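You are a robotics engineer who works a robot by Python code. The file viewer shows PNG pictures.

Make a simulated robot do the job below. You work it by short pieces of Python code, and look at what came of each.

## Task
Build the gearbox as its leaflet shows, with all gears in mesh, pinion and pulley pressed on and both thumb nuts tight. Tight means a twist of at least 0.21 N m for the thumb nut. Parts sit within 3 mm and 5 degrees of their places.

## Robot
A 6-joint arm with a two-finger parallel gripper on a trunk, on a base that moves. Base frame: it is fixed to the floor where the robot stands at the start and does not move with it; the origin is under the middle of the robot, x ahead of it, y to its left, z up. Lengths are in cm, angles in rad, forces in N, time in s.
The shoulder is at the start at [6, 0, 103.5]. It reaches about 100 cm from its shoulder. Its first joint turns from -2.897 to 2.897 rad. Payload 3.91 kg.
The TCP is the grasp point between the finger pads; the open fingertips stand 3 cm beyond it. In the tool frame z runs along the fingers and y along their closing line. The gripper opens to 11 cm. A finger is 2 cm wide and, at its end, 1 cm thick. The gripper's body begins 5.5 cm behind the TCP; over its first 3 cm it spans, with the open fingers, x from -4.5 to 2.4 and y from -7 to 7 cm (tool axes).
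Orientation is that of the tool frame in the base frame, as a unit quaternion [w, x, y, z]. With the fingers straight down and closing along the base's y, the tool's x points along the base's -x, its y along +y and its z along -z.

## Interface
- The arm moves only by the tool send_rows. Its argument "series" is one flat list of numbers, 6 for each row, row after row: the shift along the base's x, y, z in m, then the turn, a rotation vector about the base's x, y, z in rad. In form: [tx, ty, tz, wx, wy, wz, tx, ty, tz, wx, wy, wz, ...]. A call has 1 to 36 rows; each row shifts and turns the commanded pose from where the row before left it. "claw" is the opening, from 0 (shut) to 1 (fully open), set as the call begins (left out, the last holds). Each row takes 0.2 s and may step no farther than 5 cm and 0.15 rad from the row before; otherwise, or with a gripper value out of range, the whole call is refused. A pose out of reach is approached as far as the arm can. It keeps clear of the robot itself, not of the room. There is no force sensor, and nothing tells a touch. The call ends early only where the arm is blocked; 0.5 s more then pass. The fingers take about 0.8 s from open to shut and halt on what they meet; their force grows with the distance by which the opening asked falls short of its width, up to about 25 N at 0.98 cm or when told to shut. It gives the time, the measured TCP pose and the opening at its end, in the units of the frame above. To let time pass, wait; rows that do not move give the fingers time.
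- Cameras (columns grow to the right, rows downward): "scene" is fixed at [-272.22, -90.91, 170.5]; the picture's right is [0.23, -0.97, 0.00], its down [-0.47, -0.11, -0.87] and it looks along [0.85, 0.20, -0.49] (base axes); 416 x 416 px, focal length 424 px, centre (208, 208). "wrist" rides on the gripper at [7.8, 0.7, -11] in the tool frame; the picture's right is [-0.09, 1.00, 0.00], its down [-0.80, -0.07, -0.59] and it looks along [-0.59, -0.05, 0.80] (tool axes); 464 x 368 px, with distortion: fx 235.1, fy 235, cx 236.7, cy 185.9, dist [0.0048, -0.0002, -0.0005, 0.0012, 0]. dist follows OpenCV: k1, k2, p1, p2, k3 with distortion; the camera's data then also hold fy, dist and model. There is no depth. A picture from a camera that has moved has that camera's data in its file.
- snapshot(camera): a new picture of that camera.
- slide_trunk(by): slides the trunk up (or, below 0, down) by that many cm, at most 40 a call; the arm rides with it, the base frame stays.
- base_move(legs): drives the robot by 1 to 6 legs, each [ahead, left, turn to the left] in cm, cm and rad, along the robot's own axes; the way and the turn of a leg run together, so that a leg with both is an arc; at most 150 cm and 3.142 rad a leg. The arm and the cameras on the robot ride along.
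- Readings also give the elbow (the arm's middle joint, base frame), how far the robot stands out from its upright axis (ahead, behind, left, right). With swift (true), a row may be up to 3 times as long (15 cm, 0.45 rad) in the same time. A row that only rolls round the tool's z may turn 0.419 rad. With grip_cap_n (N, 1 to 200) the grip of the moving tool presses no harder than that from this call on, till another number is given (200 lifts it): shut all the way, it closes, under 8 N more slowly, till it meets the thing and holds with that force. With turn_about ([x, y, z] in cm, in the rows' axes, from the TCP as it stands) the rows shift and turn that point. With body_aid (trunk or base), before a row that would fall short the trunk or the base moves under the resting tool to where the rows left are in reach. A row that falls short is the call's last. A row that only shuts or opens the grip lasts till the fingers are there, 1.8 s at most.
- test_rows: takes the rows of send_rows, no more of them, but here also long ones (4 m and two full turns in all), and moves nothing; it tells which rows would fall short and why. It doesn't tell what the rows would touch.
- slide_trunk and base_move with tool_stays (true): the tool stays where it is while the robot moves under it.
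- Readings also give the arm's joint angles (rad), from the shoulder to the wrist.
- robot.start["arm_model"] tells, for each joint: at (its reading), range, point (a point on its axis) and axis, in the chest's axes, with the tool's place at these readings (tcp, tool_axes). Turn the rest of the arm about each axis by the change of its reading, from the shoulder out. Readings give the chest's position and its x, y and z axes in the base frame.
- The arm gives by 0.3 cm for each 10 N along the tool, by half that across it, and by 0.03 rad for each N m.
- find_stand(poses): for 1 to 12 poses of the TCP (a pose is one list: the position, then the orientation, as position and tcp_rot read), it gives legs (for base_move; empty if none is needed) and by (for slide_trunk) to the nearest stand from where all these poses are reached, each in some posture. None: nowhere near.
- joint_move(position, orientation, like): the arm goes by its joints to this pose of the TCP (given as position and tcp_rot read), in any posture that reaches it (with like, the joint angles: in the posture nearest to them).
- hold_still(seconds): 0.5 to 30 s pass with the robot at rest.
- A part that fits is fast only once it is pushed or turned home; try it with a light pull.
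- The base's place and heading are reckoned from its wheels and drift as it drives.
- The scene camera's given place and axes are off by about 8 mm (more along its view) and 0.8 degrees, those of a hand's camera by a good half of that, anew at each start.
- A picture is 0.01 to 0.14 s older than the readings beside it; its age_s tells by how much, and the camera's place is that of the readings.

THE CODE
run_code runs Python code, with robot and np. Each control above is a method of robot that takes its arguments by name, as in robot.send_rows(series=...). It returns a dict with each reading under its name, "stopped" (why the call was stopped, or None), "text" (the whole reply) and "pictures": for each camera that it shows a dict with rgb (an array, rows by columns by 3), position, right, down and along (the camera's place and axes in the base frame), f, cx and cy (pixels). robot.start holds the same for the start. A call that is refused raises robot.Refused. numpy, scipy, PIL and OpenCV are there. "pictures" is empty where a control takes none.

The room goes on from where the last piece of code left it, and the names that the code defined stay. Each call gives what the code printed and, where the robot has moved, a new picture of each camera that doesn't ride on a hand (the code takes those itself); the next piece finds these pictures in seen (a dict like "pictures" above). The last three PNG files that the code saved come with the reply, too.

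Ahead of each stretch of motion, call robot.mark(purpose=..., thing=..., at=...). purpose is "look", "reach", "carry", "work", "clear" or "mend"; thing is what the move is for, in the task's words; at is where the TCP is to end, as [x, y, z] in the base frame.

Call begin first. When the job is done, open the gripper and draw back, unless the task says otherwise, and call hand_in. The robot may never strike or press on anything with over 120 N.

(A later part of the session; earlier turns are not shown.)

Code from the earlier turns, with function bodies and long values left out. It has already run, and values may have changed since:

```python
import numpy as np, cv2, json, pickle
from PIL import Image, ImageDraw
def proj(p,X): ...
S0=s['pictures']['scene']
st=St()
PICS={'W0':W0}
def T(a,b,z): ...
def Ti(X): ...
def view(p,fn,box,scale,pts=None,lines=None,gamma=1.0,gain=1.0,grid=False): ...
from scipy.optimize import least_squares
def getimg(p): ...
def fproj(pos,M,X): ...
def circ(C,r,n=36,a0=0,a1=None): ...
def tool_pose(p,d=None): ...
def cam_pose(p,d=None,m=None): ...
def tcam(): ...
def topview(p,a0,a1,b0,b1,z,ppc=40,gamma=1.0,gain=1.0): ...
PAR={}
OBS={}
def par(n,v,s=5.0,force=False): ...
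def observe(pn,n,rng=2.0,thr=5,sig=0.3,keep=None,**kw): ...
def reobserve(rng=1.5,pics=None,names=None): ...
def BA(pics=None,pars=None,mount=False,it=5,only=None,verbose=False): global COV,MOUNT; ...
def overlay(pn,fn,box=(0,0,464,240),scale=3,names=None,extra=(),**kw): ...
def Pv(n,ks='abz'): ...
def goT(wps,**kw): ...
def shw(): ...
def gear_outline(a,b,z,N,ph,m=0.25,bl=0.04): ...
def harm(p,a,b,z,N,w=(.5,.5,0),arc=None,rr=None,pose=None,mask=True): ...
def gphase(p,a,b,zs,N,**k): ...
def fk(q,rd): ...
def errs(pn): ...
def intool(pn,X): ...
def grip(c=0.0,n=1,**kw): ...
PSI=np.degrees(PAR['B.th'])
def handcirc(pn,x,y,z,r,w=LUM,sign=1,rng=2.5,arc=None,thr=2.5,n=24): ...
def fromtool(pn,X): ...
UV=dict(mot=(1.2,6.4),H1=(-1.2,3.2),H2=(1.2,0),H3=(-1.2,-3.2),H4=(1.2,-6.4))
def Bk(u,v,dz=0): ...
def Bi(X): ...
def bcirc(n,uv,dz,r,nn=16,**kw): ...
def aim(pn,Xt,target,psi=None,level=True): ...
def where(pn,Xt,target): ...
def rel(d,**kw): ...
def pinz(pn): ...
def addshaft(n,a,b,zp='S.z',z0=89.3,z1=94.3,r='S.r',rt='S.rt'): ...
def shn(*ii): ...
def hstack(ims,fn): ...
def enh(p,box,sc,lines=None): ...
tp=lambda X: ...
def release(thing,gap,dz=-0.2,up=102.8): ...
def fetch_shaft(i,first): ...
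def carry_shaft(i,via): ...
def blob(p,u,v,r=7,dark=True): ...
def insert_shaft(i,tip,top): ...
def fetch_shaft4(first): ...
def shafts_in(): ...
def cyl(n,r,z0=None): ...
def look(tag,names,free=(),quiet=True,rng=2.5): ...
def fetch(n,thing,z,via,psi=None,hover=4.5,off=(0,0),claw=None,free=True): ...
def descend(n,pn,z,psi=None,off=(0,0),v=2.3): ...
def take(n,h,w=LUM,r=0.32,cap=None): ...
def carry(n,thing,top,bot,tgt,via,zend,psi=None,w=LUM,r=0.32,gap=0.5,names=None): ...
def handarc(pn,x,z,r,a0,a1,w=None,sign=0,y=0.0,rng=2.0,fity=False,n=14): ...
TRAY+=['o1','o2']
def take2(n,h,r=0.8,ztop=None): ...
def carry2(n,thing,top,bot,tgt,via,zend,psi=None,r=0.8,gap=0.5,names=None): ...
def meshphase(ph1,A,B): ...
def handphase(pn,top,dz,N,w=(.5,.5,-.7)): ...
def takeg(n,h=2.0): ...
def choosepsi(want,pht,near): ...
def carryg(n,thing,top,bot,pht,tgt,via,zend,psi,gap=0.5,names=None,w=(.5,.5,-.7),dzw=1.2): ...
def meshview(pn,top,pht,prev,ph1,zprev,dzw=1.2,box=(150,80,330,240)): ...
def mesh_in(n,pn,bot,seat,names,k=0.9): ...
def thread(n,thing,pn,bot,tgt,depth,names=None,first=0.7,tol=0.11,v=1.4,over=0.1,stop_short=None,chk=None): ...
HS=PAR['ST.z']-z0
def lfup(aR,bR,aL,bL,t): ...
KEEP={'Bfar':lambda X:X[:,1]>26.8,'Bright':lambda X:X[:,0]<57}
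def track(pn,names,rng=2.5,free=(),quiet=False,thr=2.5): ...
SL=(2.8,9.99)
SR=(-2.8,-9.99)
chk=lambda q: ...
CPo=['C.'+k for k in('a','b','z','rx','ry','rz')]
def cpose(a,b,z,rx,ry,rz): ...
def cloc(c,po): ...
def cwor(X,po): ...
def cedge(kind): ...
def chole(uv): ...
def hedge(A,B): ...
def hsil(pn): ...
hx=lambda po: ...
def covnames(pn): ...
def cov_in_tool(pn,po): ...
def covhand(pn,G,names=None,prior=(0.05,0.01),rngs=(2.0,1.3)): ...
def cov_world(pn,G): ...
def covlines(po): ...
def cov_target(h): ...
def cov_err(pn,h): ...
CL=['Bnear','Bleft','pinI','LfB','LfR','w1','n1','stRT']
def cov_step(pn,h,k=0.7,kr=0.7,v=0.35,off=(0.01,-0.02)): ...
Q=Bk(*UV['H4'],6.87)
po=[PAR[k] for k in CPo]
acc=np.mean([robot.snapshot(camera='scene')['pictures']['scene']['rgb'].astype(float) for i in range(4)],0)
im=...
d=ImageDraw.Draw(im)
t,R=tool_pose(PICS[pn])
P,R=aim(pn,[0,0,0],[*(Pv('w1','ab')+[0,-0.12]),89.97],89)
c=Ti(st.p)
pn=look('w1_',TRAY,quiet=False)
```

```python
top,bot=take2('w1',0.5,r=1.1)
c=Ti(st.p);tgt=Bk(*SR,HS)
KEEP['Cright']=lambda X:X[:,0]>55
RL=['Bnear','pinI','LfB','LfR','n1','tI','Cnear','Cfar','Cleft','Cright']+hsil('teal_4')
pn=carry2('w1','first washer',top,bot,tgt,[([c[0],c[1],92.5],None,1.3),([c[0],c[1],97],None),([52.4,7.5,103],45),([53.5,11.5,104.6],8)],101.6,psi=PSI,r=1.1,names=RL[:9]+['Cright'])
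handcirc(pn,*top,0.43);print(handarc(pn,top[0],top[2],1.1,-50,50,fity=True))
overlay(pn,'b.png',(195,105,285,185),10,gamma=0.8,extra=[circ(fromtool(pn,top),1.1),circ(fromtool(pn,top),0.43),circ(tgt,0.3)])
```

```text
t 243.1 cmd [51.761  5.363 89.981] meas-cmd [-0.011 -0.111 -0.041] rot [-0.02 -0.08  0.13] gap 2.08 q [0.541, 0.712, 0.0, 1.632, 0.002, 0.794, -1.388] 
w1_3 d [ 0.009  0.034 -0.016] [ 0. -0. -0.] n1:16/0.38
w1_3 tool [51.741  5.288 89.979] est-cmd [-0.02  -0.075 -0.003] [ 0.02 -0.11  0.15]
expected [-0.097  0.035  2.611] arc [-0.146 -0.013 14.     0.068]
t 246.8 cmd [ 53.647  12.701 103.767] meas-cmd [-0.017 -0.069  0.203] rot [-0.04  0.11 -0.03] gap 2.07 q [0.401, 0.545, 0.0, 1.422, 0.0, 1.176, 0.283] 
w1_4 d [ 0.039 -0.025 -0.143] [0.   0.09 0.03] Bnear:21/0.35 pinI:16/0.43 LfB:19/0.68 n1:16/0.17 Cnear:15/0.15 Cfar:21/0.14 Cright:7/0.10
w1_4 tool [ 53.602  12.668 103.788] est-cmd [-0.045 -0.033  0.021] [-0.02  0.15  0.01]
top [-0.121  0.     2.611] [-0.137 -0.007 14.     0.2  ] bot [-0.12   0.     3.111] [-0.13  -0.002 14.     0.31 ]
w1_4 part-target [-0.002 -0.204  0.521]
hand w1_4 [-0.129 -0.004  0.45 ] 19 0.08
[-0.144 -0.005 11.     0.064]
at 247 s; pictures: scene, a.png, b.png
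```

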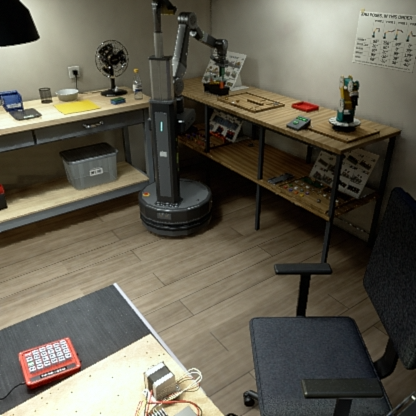

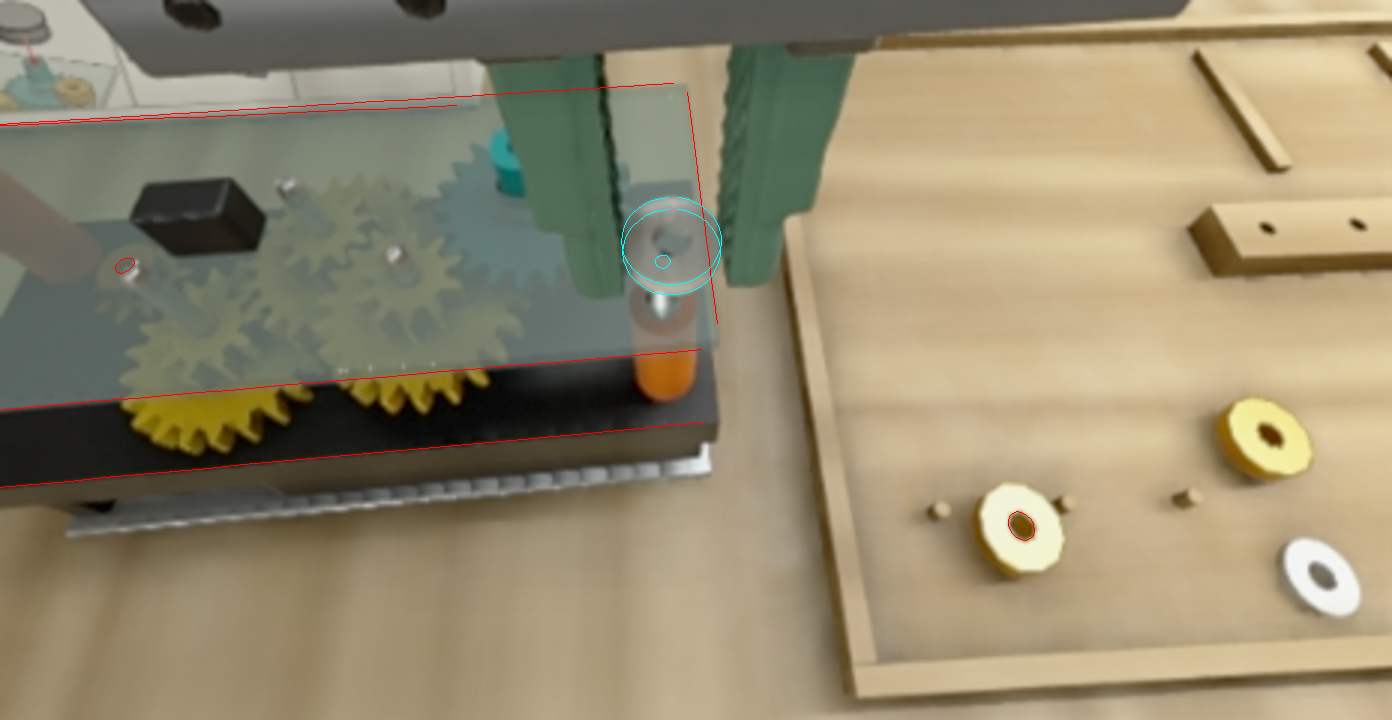

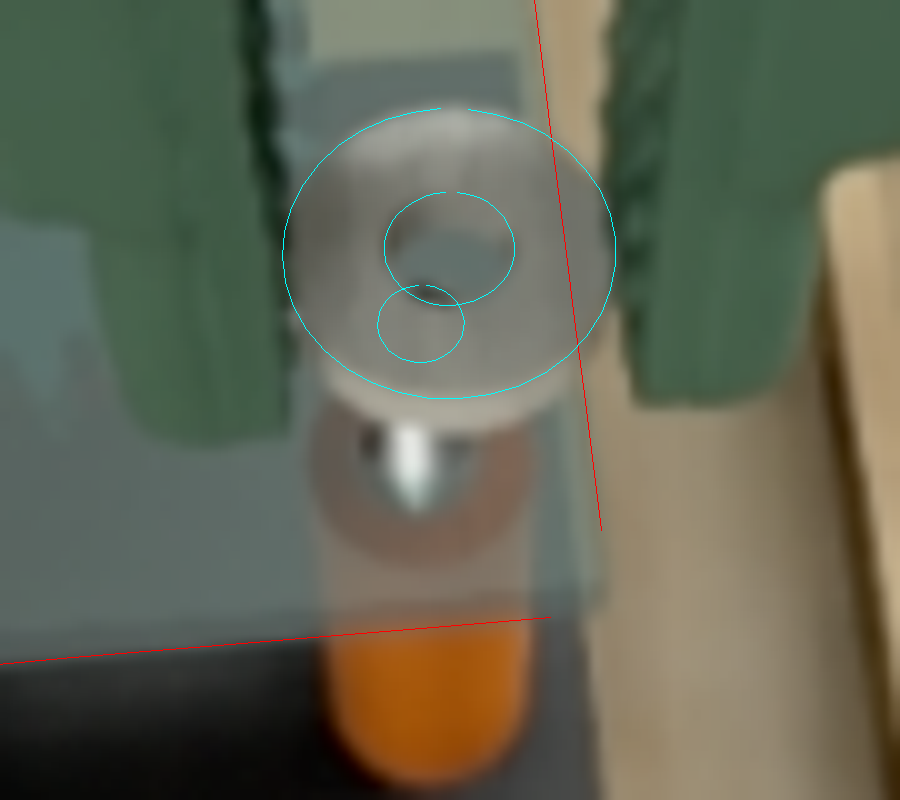

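```python
RL=['Bnear','n1','n2','w2','rh1','rh2','Cnear','Cfar','Cright']+hsil(pn)
for k in[(pn,'pinI'),(pn,'LfB')]: OBS.pop(k,None)
track(pn,RL);top=np.array([-0.133,0,2.611]);bot=np.array([-0.133,0,3.111]);tgt=Bk(-2.81,-9.98,HS)
chk=lambda q:abs(handarc(q,top[0],top[2],1.1,-50,50)[0]+0.144)<0.06
pn,ok=thread('w1','first washer',pn,bot,tgt,1.63,names=RL,chk=chk,tol=0.09,first=0.55,over=0.0,v=0.5)
overlay(pn,'a.png',(130,80,330,220),6,gamma=0.8,extra=[circ(Bk(*SR,6.1),1.1)])
```

```text
w1_4 d [ 0.04  -0.034 -0.146] [0.01 0.06 0.01] Bnear:21/0.33 n1:16/0.18 Cnear:15/0.17 Cfar:21/0.18 Cright:7/0.08 n2:16/0.23 w2:24/0.13 rh1:16/0.29 rh2:16/0.24 Ch1:5/0.07 Ch2:5/0.11 Ch4:5/0.14 Ch7:5/0.09 Ch8:5/0.46 Ch11:5/0.56
w1_4 tool [ 53.603  12.659 103.786] est-cmd [-0.043 -0.042  0.019] [-0.01  0.12 -0.  ]
w1_4 part-target [ 0.023 -0.223  0.518]
w1_5 part-target [-0.01  -0.061  0.145]
t 248.2 cmd [ 53.634  12.898 102.724] meas-cmd [-0.064 -0.028 -0.024] rot [0.13 0.3  0.08] gap 2.07 q [0.4, 0.56, 0.0, 1.431, 0.003, 1.152, 0.281] 
w1_6 part-target [ 0.058 -0.08  -0.531]
t 249.1 cmd [ 53.605  12.938 101.625] meas-cmd [ 0.114 -0.072  0.055] rot [0.13 0.3  0.08] gap 2.07 q [0.398, 0.572, 0.0, 1.442, 0.002, 1.127, 0.283] 
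w1_7 d [-0.005  0.01   0.002] [-0.01  0.    0.01] Bnear:20/0.16 n1:16/0.22 n2:16/0.25 w2:12/0.18 rh1:16/0.20 Cnear:15/0.38 Cright:3/0.08 Ch1:5/0.08 Ch2:5/0.10 Ch4:5/0.04 Ch7:5/0.13 Ch8:5/0.58 Ch11:5/0.63
w1_7 tool [ 53.687  12.863 101.739] est-cmd [ 0.083 -0.076  0.114] [0.07 0.2  0.14]
w1_7 part-target [ 0.103 -0.014  0.101]
at 249 s; pictures: scene, a.png
```

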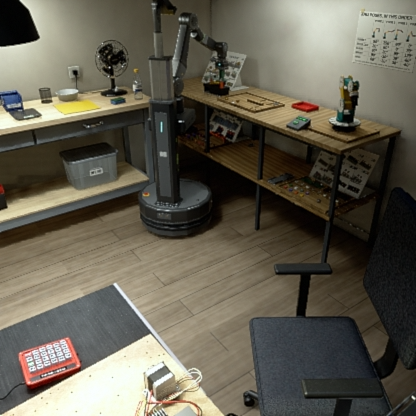

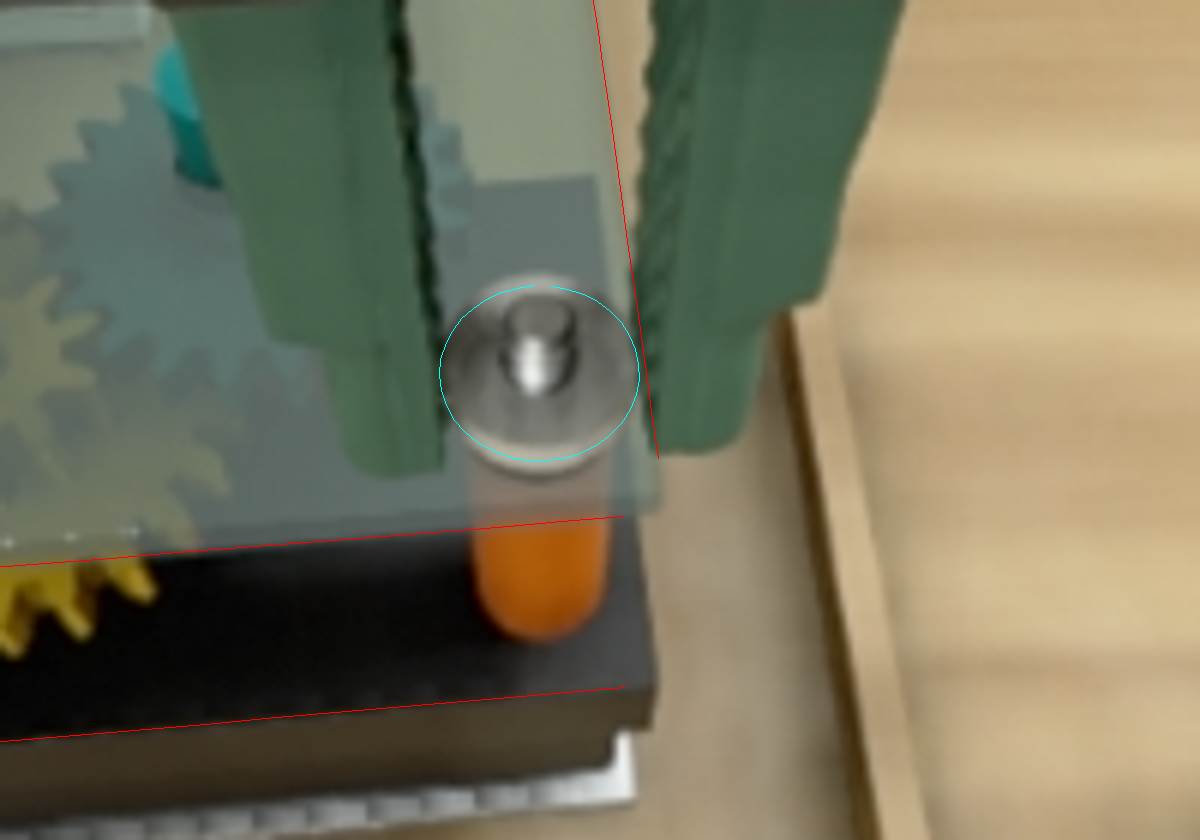

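```python
release('first washer',3.0,dz=-0.06);c=Ti(st.p)
pn=fetch('w2','second washer',89.97,[([c[0],c[1],103.7],None,2.2),([52.5,8.5,103.7],1),([48.3,-5.5,98],0)],psi=0)
P,R=aim(pn,[0,0,0],[*Pv('w2','ab'),89.97],0)
goT([([P[0],P[1],P[2]+1.0],R,1.8),(P,R,0.5)]);shw()
pn=look('w2_',TRAY,quiet=False);print(intool(pn,Pv('w2')));overlay(pn,'a.png')
```

```text
t 253.2 cmd [47.487 -8.938 94.47 ] meas-cmd [ 0.14  -0.131  0.13 ] rot [-0.19  0.18  0.1 ] gap 2.95 q [0.853, 0.593, 0.0, 1.669, -0.003, 0.881, -0.143] 
w2_1 d [0.04  0.056 0.022] [ 0.03 -0.01 -0.03] n1:16/0.20 n2:16/0.24 w2:24/0.24
w2_1 tool [47.674 -8.993 94.617] est-cmd [ 0.187 -0.055  0.147] [-0.06  0.14  0.09]
t 254.7 cmd [47.231 -8.779 89.823] meas-cmd [-0.09  -0.153  0.047] rot [0.23 0.   0.08] gap 2.95 q [0.855, 0.674, 0.0, 1.714, 0.009, 0.752, -0.154] 
w2_2 d [ 0.001 -0.007 -0.073] [ 0.03  0.02 -0.02] n1:16/0.33 n2:7/0.21 w2:22/0.39
w2_2 tool [47.134 -8.882 89.882] est-cmd [-0.097 -0.103  0.059] [0.3  0.06 0.04]
[-0.28   0.032  2.528]
at 255 s; pictures: scene, b.png, a.png
```

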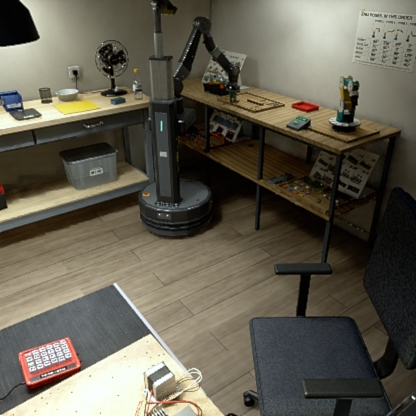

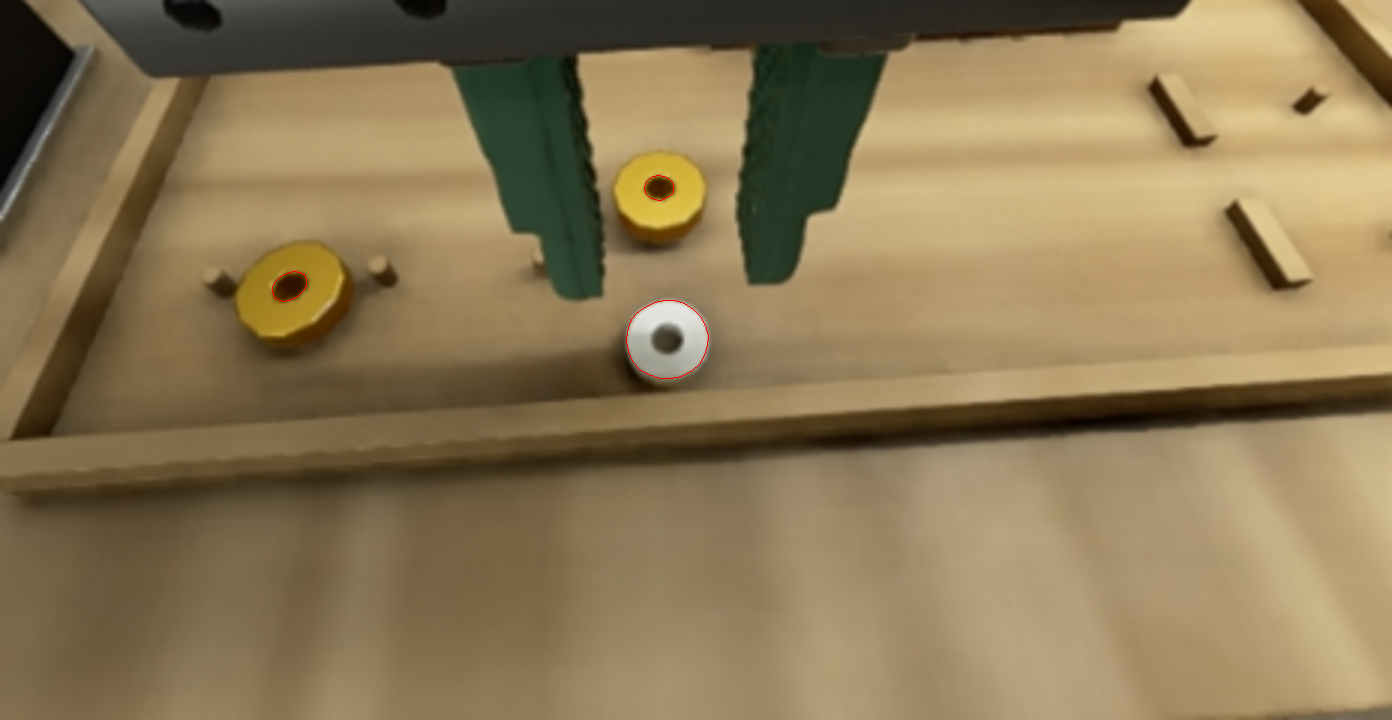

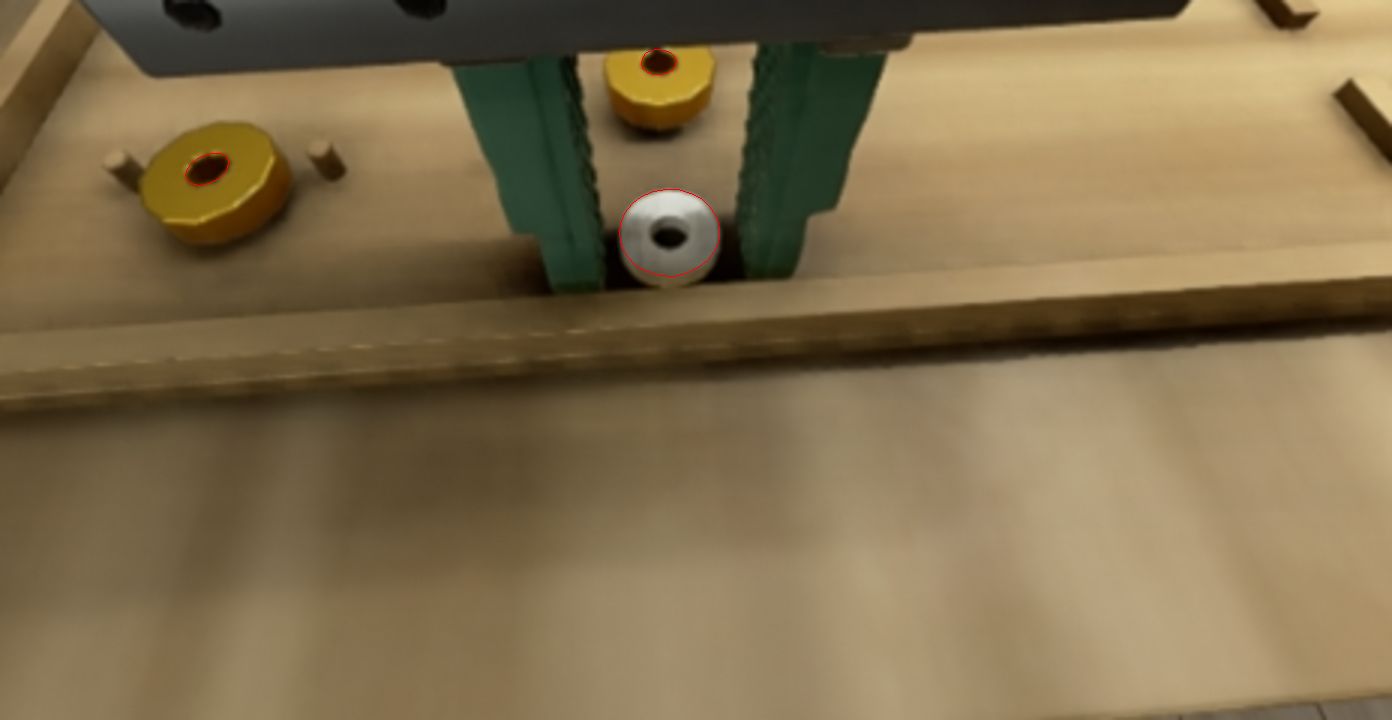

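```python
top,bot=take2('w2',0.5,r=1.1)
c=Ti(st.p);tgt=Bk(*SL,HS)
LL=['Bnear','Bleft','LfB','LfR','LfL','tI','Cnear','Cfar','Cleft']
pn=carry2('w2','second washer',top,bot,tgt,[([c[0]+0.05,c[1],92.5],None,1.3),([48.3,-6,98],0),([53.5,9,105],PSI),([58.2,30,105],PSI)],101.6,psi=PSI,r=1.1,names=LL)
LL=LL+hsil(pn);track(pn,LL);where(pn,bot,tgt)
handcirc(pn,*top,0.43);print(handarc(pn,top[0],top[2],1.1,-50,50,fity=True))
overlay(pn,'b.png',(195,105,285,185),10,gamma=0.8,extra=[circ(fromtool(pn,top),1.1),circ(fromtool(pn,top),0.43),circ(tgt,0.3),circ(Bk(*SL,5.6),0.4)])
```

```text
t 255.4 cmd [47.231 -8.779 89.823] meas-cmd [-0.096 -0.132  0.047] rot [ 0.02 -0.08  0.08] gap 2.11 q [0.853, 0.674, 0.0, 1.717, 0.002, 0.745, -0.147] 
w2_3 d [ 0.009  0.129 -0.02 ] [ 0.05  0.   -0.03] n1:16/0.31 n2:7/0.08
w2_3 tool [47.128 -8.849 89.861] est-cmd [-0.104 -0.07   0.039] [ 0.05 -0.1   0.  ]
expected [-0.28   0.01   2.508] arc [-0.25  -0.004 14.     0.102]
t 259.5 cmd [ 58.63   32.804 103.665] meas-cmd [ 0.054  0.069 -0.125] rot [-0.08  0.21  0.08] gap 2.11 q [0.112, 0.785, 0.0, 1.016, 0.003, 1.339, 0.571] 
w2_4 d [-0.063  0.016  0.015] [ 0.13 -0.16  0.04] Bnear:21/0.76 Bleft:3/0.12 LfB:24/0.15 tI:10/0.22 Cnear:16/0.52 Cfar:23/0.22 Cleft:11/0.20
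w2_4 tool [ 58.616  32.845 103.645] est-cmd [-0.014  0.041 -0.019] [ 0.15 -0.03  0.17]
top [-0.265  0.     2.508] [-0.244  0.001 13.     0.115] bot [-0.263  0.     3.008] [-0.27   0.011 14.     0.319]
w2_4 part-target [ 0.038 -0.12   0.481]
w2_4 d [-0.017  0.022 -0.009] [ 0.09 -0.09 -0.02] Bnear:21/0.38 Bleft:3/0.15 LfB:24/0.14 tI:10/0.11 Cnear:17/1.00 Cfar:23/0.28 Cleft:11/0.26 Ch0:5/0.61 Ch3:5/0.12 Ch4:5/0.75 Ch7:4/0.82 Ch9:5/0.20 Ch10:5/0.60
w2_4 tool [ 58.663  32.851 103.622] est-cmd [ 0.033  0.046 -0.043] [0.11 0.04 0.12]
w2_4 part-target [ 0.08  -0.117  0.457]
hand w2_4 [-0.269 -0.01   0.467] 17 0.25
[-0.278 -0.005 13.     0.111]
at 259 s; pictures: scene, a.png, b.png
```

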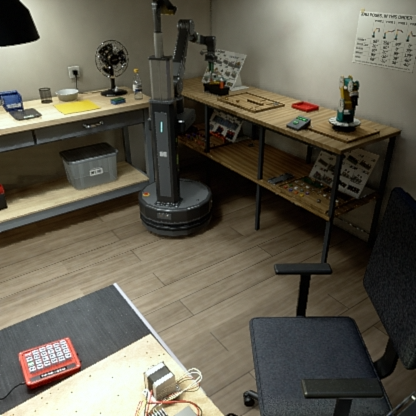

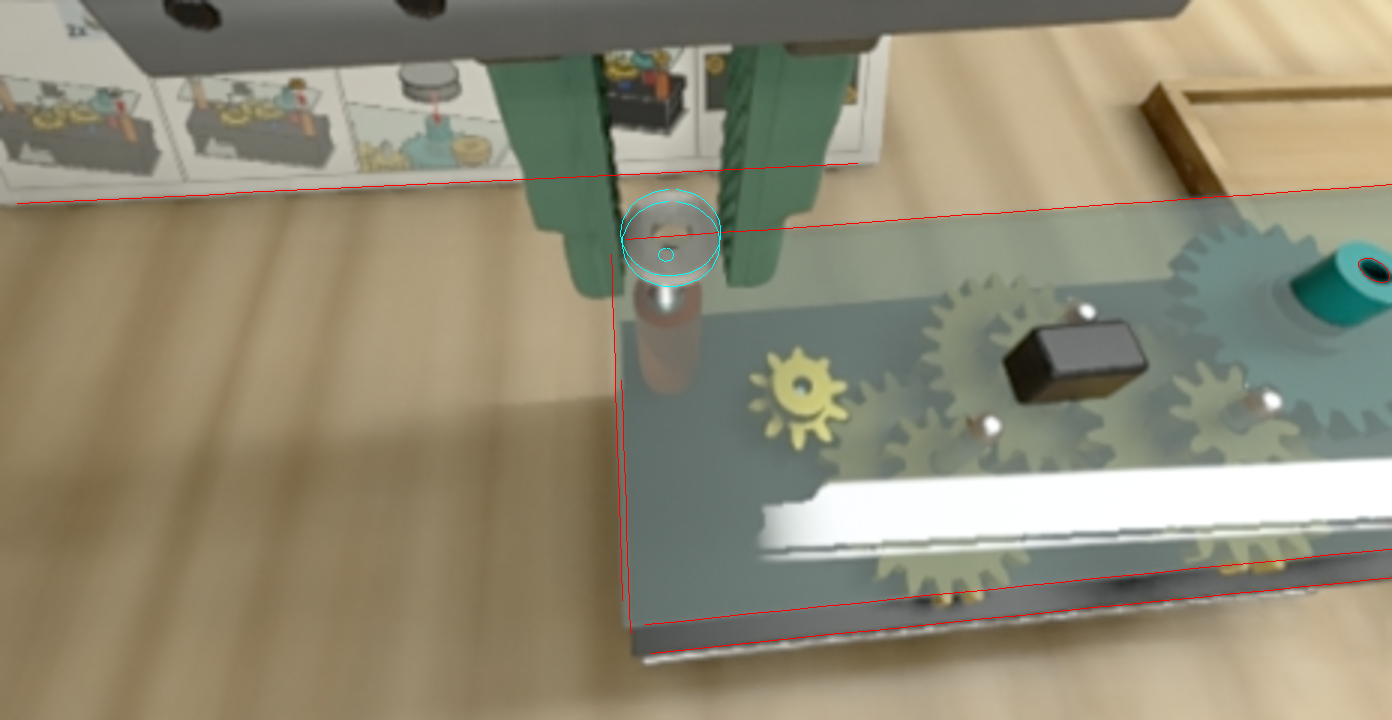

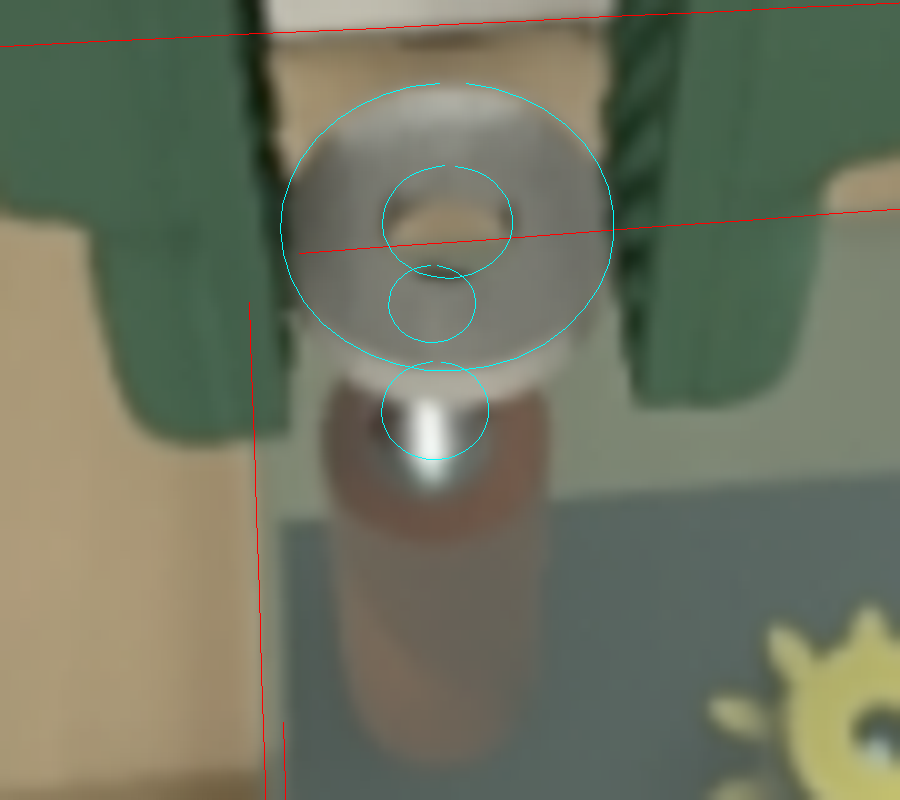

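```python
import inspect
def chk(q):
    a=handarc(q,top[0],top[2],1.1,-50,50);print('arc',a);return abs(a[0]+0.278)<0.12
LL2=[k for k in LL if k!='Cnear']
pn,ok=thread('w2','second washer',pn,bot,tgt,1.63,names=LL,chk=chk,tol=0.09,first=0.55,over=0.0,v=0.5);print(ok)
overlay(pn,'a.png',gamma=0.8)
```

```text
w2_4 part-target [ 0.08  -0.117  0.457]
w2_5 part-target [ 0.011 -0.083  0.187]
t 262.0 cmd [ 58.564  32.934 102.64 ] meas-cmd [ 0.088 -0.008 -0.09 ] rot [0.07 0.15 0.08] gap 2.11 q [0.112, 0.796, 0.0, 1.03, 0.003, 1.314, 0.569] 
w2_6 part-target [ 0.066 -0.047 -0.632]
arc [-0.277  0.    13.     0.109]
t 262.7 cmd [ 58.531  32.957 101.643] meas-cmd [ 0.119  0.032 -0.043] rot [0.07 0.15 0.08] gap 2.11 q [0.11, 0.805, 0.0, 1.042, 0.003, 1.293, 0.571] 
w2_7 d [ 0.    -0.035 -0.024] [ 0.11 -0.09  0.07] Bnear:19/0.48 Bleft:12/0.23 LfB:23/0.19 LfR:4/0.12 Cnear:13/0.95 Cfar:20/0.19 Cleft:9/0.12 Ch0:5/0.72 Ch3:5/0.08 Ch4:5/0.89 Ch7:5/0.74 Ch9:5/0.47 Ch10:5/0.78
w2_7 tool [ 58.608  32.884 101.589] est-cmd [ 0.077 -0.073 -0.054] [ 0.23 -0.    0.18]
w2_7 part-target [ 0.028 -0.078  0.055]
True
at 263 s; pictures: scene, a.png
```

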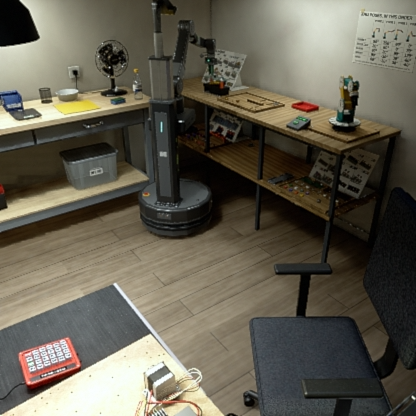

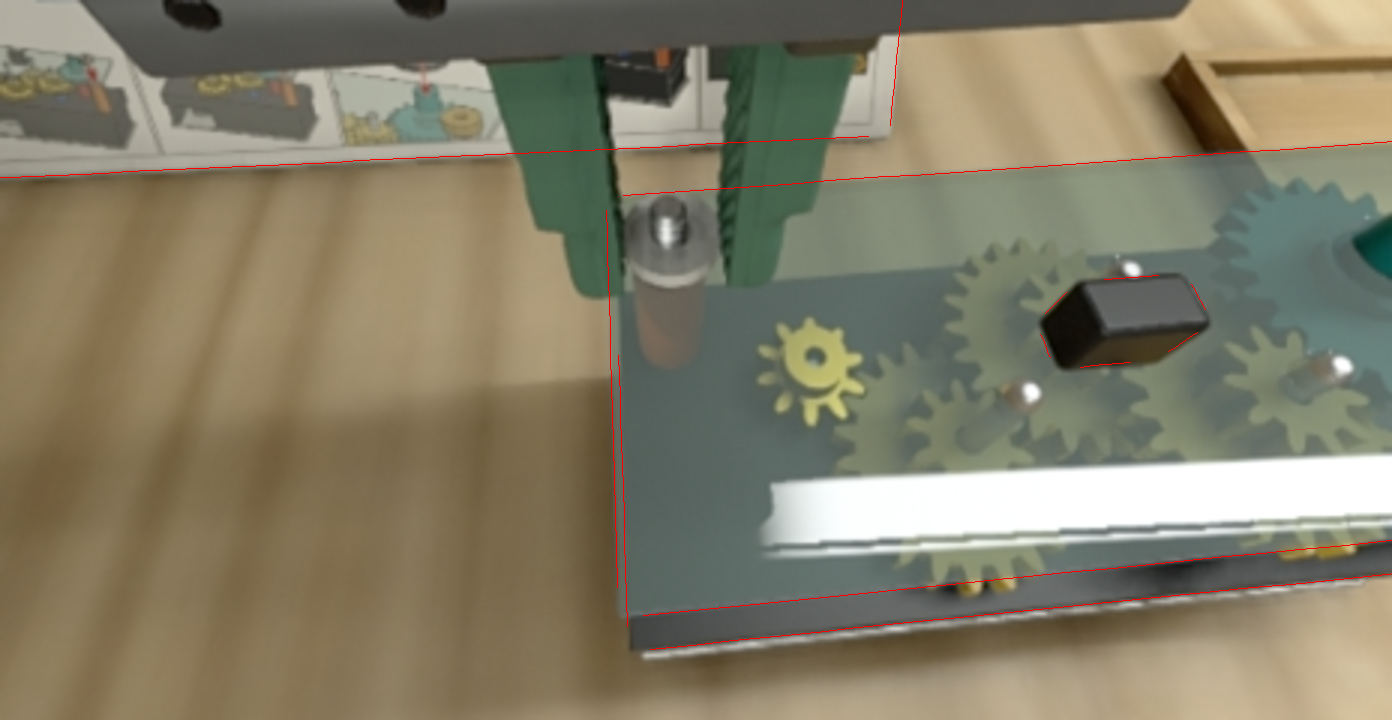

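```python
ims=[]
for n in ['n1','n2']:
    a,b,z=Pv(n)
    row=[]
    for q in ['w1_1','w1_2','w2_1','w2_2','w2_3']:
        try:
            im=topview(PICS[q],a-2.3,a+2.3,b-2.3,b+2.3,z,ppc=55,gamma=0.7)
            row.append(im if isinstance(im,Image.Image) else Image.fromarray(im))
        except Exception as e: print(q,e)
    hstack(row,f'{n}.png')
view(PICS['w2_2'],'c.png',(100,0,400,200),4,gamma=0.7)
for q in ['w1_1','w1_2','w2_1','w2_2','w2_3']: 
    t,R=tool_pose(PICS[q]);print(q,t,np.round(R.apply([0,1,0]),2))
```

```text
w1_1 [51.736  5.1   94.459] [-1.    0.02 -0.  ]
w1_2 [51.723  5.278 89.983] [-1.    0.02  0.  ]
w2_1 [47.674 -8.993 94.617] [-0.  1. -0.]
w2_2 [47.134 -8.882 89.882] [0.   1.   0.01]
w2_3 [47.128 -8.849 89.861] [0. 1. 0.]
at 263 s; pictures: n1.png, n2.png, c.png
```

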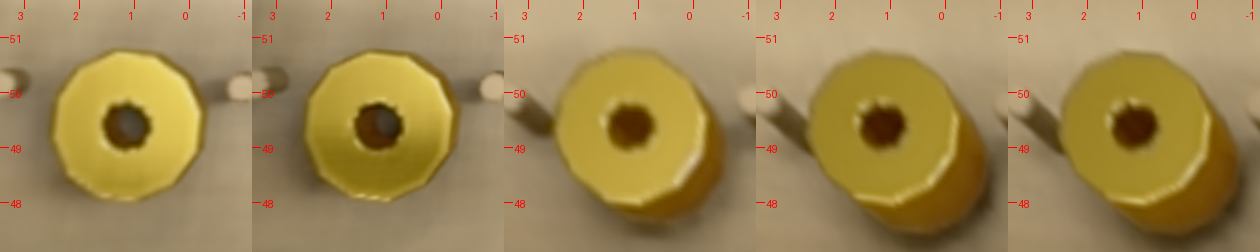

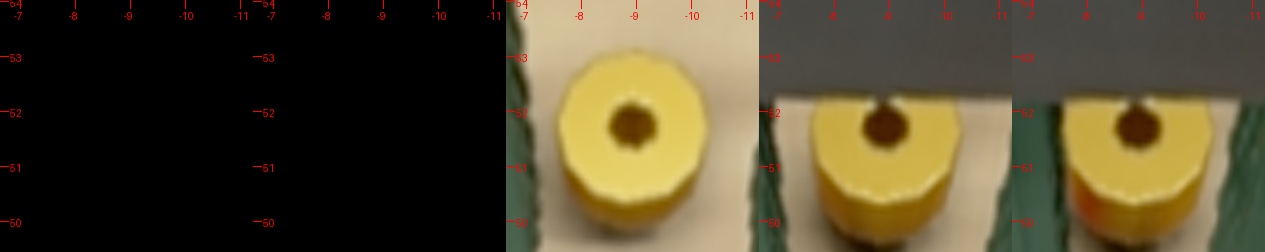

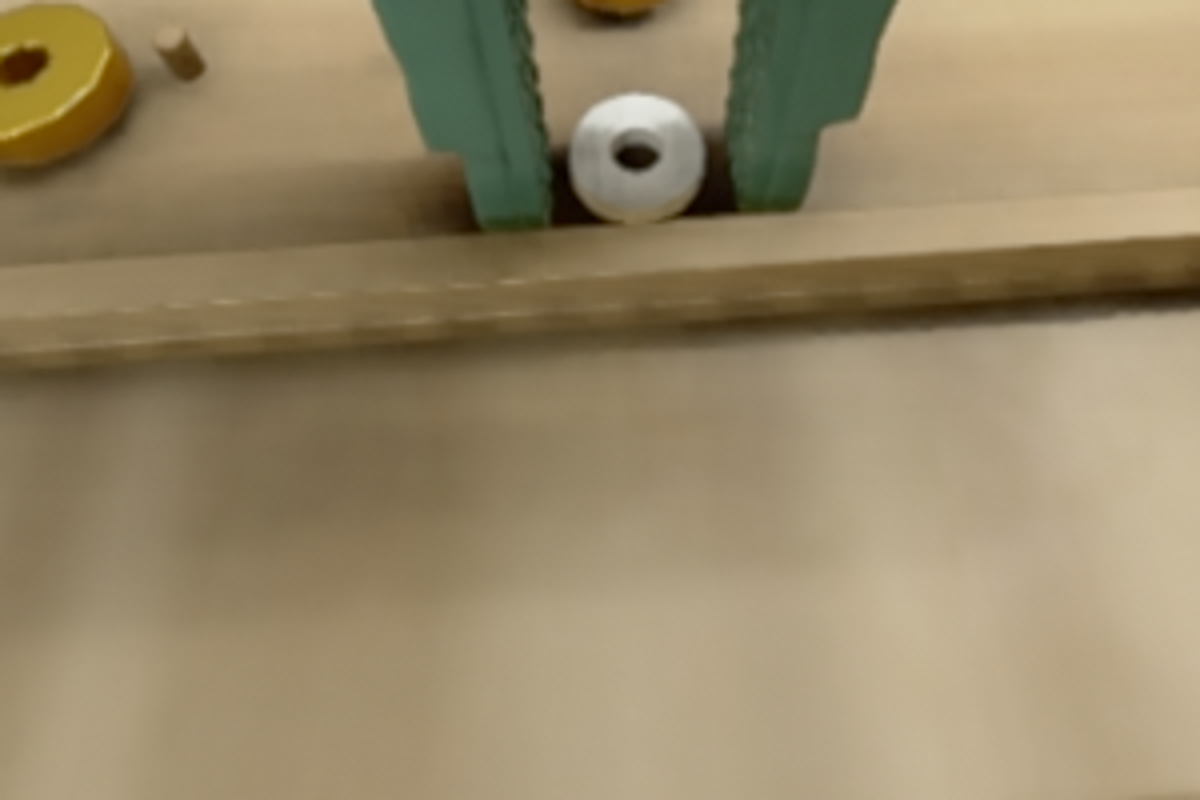

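```python
from scipy.ndimage import map_coordinates
def polyfit12(pn,c,z,arc=None,w=(0.5,0.5,-1.0),tool=False,r0=1.36,show=True,rng=0.22):
    p=PICS[pn];img=getimg(p);g=img@np.array(w)
    th=np.radians(np.arange(0,360,3.0));rr=np.linspace(r0-rng,r0+rng,45)
    if arc is not None: th=th[arc(np.degrees(th))]
    P=np.stack([c[0]+np.outer(np.cos(th),rr),c[1]+np.outer(np.sin(th),rr),np.full((len(th),len(rr)),z)],-1).reshape(-1,3)
    uv=fproj(*(tcam() if tool else cam_pose(p)),P)
    v=map_coordinates(g,[uv[:,1],uv[:,0]],order=3,mode='nearest').reshape(len(th),-1)
    d=-np.gradient(v,axis=1);k=np.clip(d.argmax(1),1,len(rr)-2);i=np.arange(len(th))
    y0,y1,y2=d[i,k-1],d[i,k],d[i,k+1];re=rr[k]+np.clip(0.5*(y0-y2)/(y0-2*y1+y2-1e-9),-1,1)*(rr[1]-rr[0])
    X=c[0]+re*np.cos(th);Y=c[1]+re*np.sin(th)
    def res(x):
        an=np.arctan2(Y-x[1],X-x[0]);dl=(an-x[3]+np.pi/12)%(np.pi/6)-np.pi/12
        return np.hypot(X-x[0],Y-x[1])*np.cos(dl)-x[2]
    best=min((least_squares(res,[c[0],c[1],r0,ph],loss='soft_l1',f_scale=0.015) for ph in np.radians([0,7.5,15,22.5])),key=lambda s:s.cost)
    x=best.x;out=np.array([x[0],x[1],x[2],np.degrees(x[3])%30])
    if show: print(pn,'12gon centre,apothem,flat normal',np.round(out,3),'res',round(float(np.median(abs(res(x)))),3))
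    return out
polyfit12('w1_1',Pv('n1','ab'),88.23,w=(.5,.5,-.3))
polyfit12('w1_1',Pv('n1','ab'),88.23,w=(.5,.5,0))
polyfit12('w1_2',Pv('n1','ab'),88.23,w=(.5,.5,0))
polyfit12('w2_1',Pv('n2','ab'),88.23,w=(.5,.5,0),arc=lambda t:(t>90)&(t<270))
polyfit12('w2_1',Pv('n2','ab'),88.23,w=(.5,.5,-.6))
polyfit12('w2_2',Pv('n2','ab'),88.23,w=(.5,.5,0),arc=lambda t:(t>100)&(t<260))
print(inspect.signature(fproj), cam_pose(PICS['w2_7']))
```

```text
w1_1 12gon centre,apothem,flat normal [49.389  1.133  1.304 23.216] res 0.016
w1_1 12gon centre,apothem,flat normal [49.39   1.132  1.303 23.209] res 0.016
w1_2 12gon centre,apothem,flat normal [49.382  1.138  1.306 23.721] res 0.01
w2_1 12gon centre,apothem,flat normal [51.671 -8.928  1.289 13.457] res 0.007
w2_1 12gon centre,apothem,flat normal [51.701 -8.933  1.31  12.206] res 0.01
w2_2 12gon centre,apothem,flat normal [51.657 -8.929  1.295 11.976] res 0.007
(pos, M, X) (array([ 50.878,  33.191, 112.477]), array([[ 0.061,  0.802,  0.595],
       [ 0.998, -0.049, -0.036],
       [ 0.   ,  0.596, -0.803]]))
at 263 s; pictures: none, as the robot has not moved
```

```python
release('second washer',3.6,dz=0,up=104.6)
c=Ti(st.p)
goT([(c+[0,0,2.0],PSI,2.5)])
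pn=look('w2_',LL);overlay(pn,'a.png',names=[],box=(130,60,350,230),scale=5,gamma=0.8)
PN1=83.4
pn=fetch('n1','first thumb nut',90.05,[([58.2,31.0,104.8],5,4.0),([52.5,11.0,104.6],60,5.0),([50.2,3.5,100.5],80,4.5)],psi=PN1,hover=4.0)
print(Pv('n1'));polyfit12(pn,Pv('n1','ab'),88.23,w=(.5,.5,0),r0=1.33,arc=lambda t:(t>180)&(t<350))
```

```text
t 267.9 cmd [49.454  1.04  94.05 ] meas-cmd [ 0.001 -0.073 -0.08 ] rot [ 0.01  0.26 -0.13] gap 3.6 q [0.628, 0.604, 0.0, 1.674, 0.002, 0.867, -1.372] 
n1_1 d [-0.075  0.019 -0.003] [0.   0.01 0.  ] n1:16/0.24
n1_1 tool [49.371  0.987 93.949] est-cmd [-0.084 -0.054 -0.101] [ 0.02  0.3  -0.17]
[49.384  1.14  88.231]
n1_1 12gon centre,apothem,flat normal [49.38   1.091  1.293 25.035] res 0.016
at 268 s; pictures: scene, a.png, b.png
```

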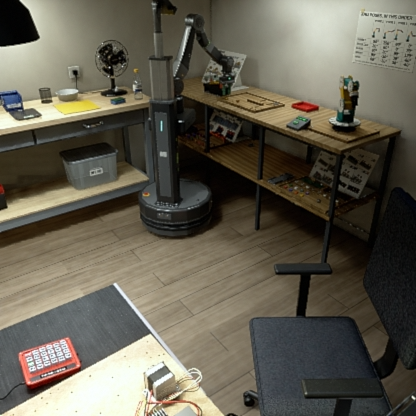

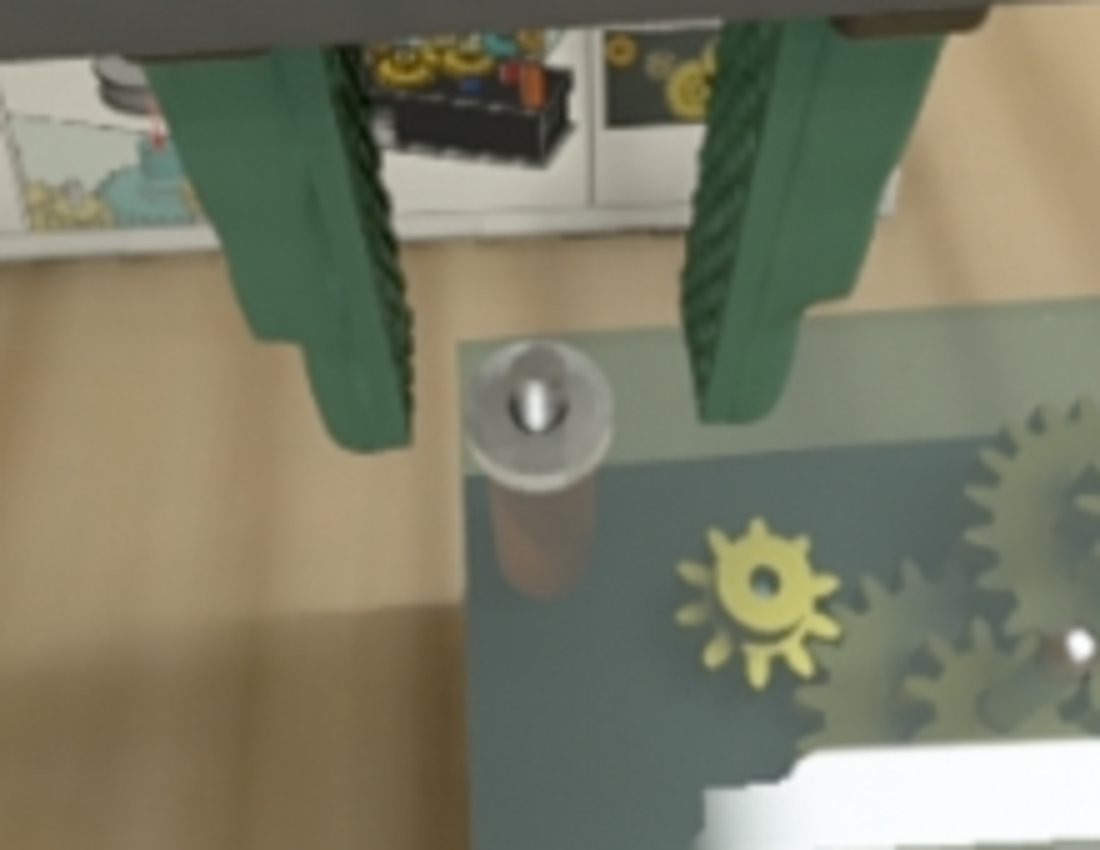

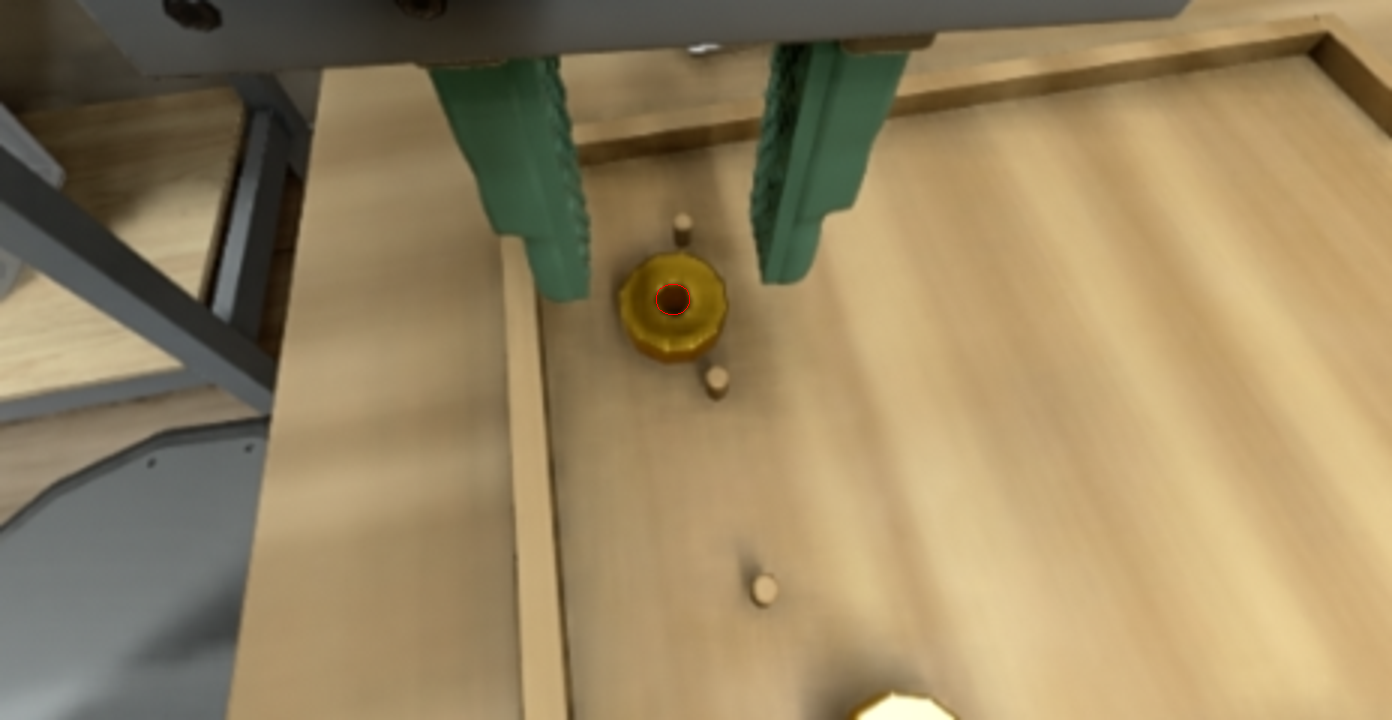

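```python
pn=descend('n1',pn,90.1,psi=PN1,off=(0.03,0))
view(PICS[pn],'b.png',(150,60,330,200),6,gamma=0.7)
```

```text
t 268.8 cmd [49.498  1.193 90.201] meas-cmd [-0.047  0.072 -0.031] rot [ 0.21 -0.06  0.11] gap 3.6 q [0.625, 0.675, 0.0, 1.705, 0.003, 0.754, -1.379] 
n1_2 d [-0.    -0.051 -0.05 ] [-0.  0.  0.] n1:12/0.48
n1_2 tool [49.426  1.154 90.106] est-cmd [-0.072 -0.04  -0.095] [ 0.18 -0.04  0.06]
in tool [0.025 0.05  1.874]
at 269 s; pictures: scene, a.png, b.png
```

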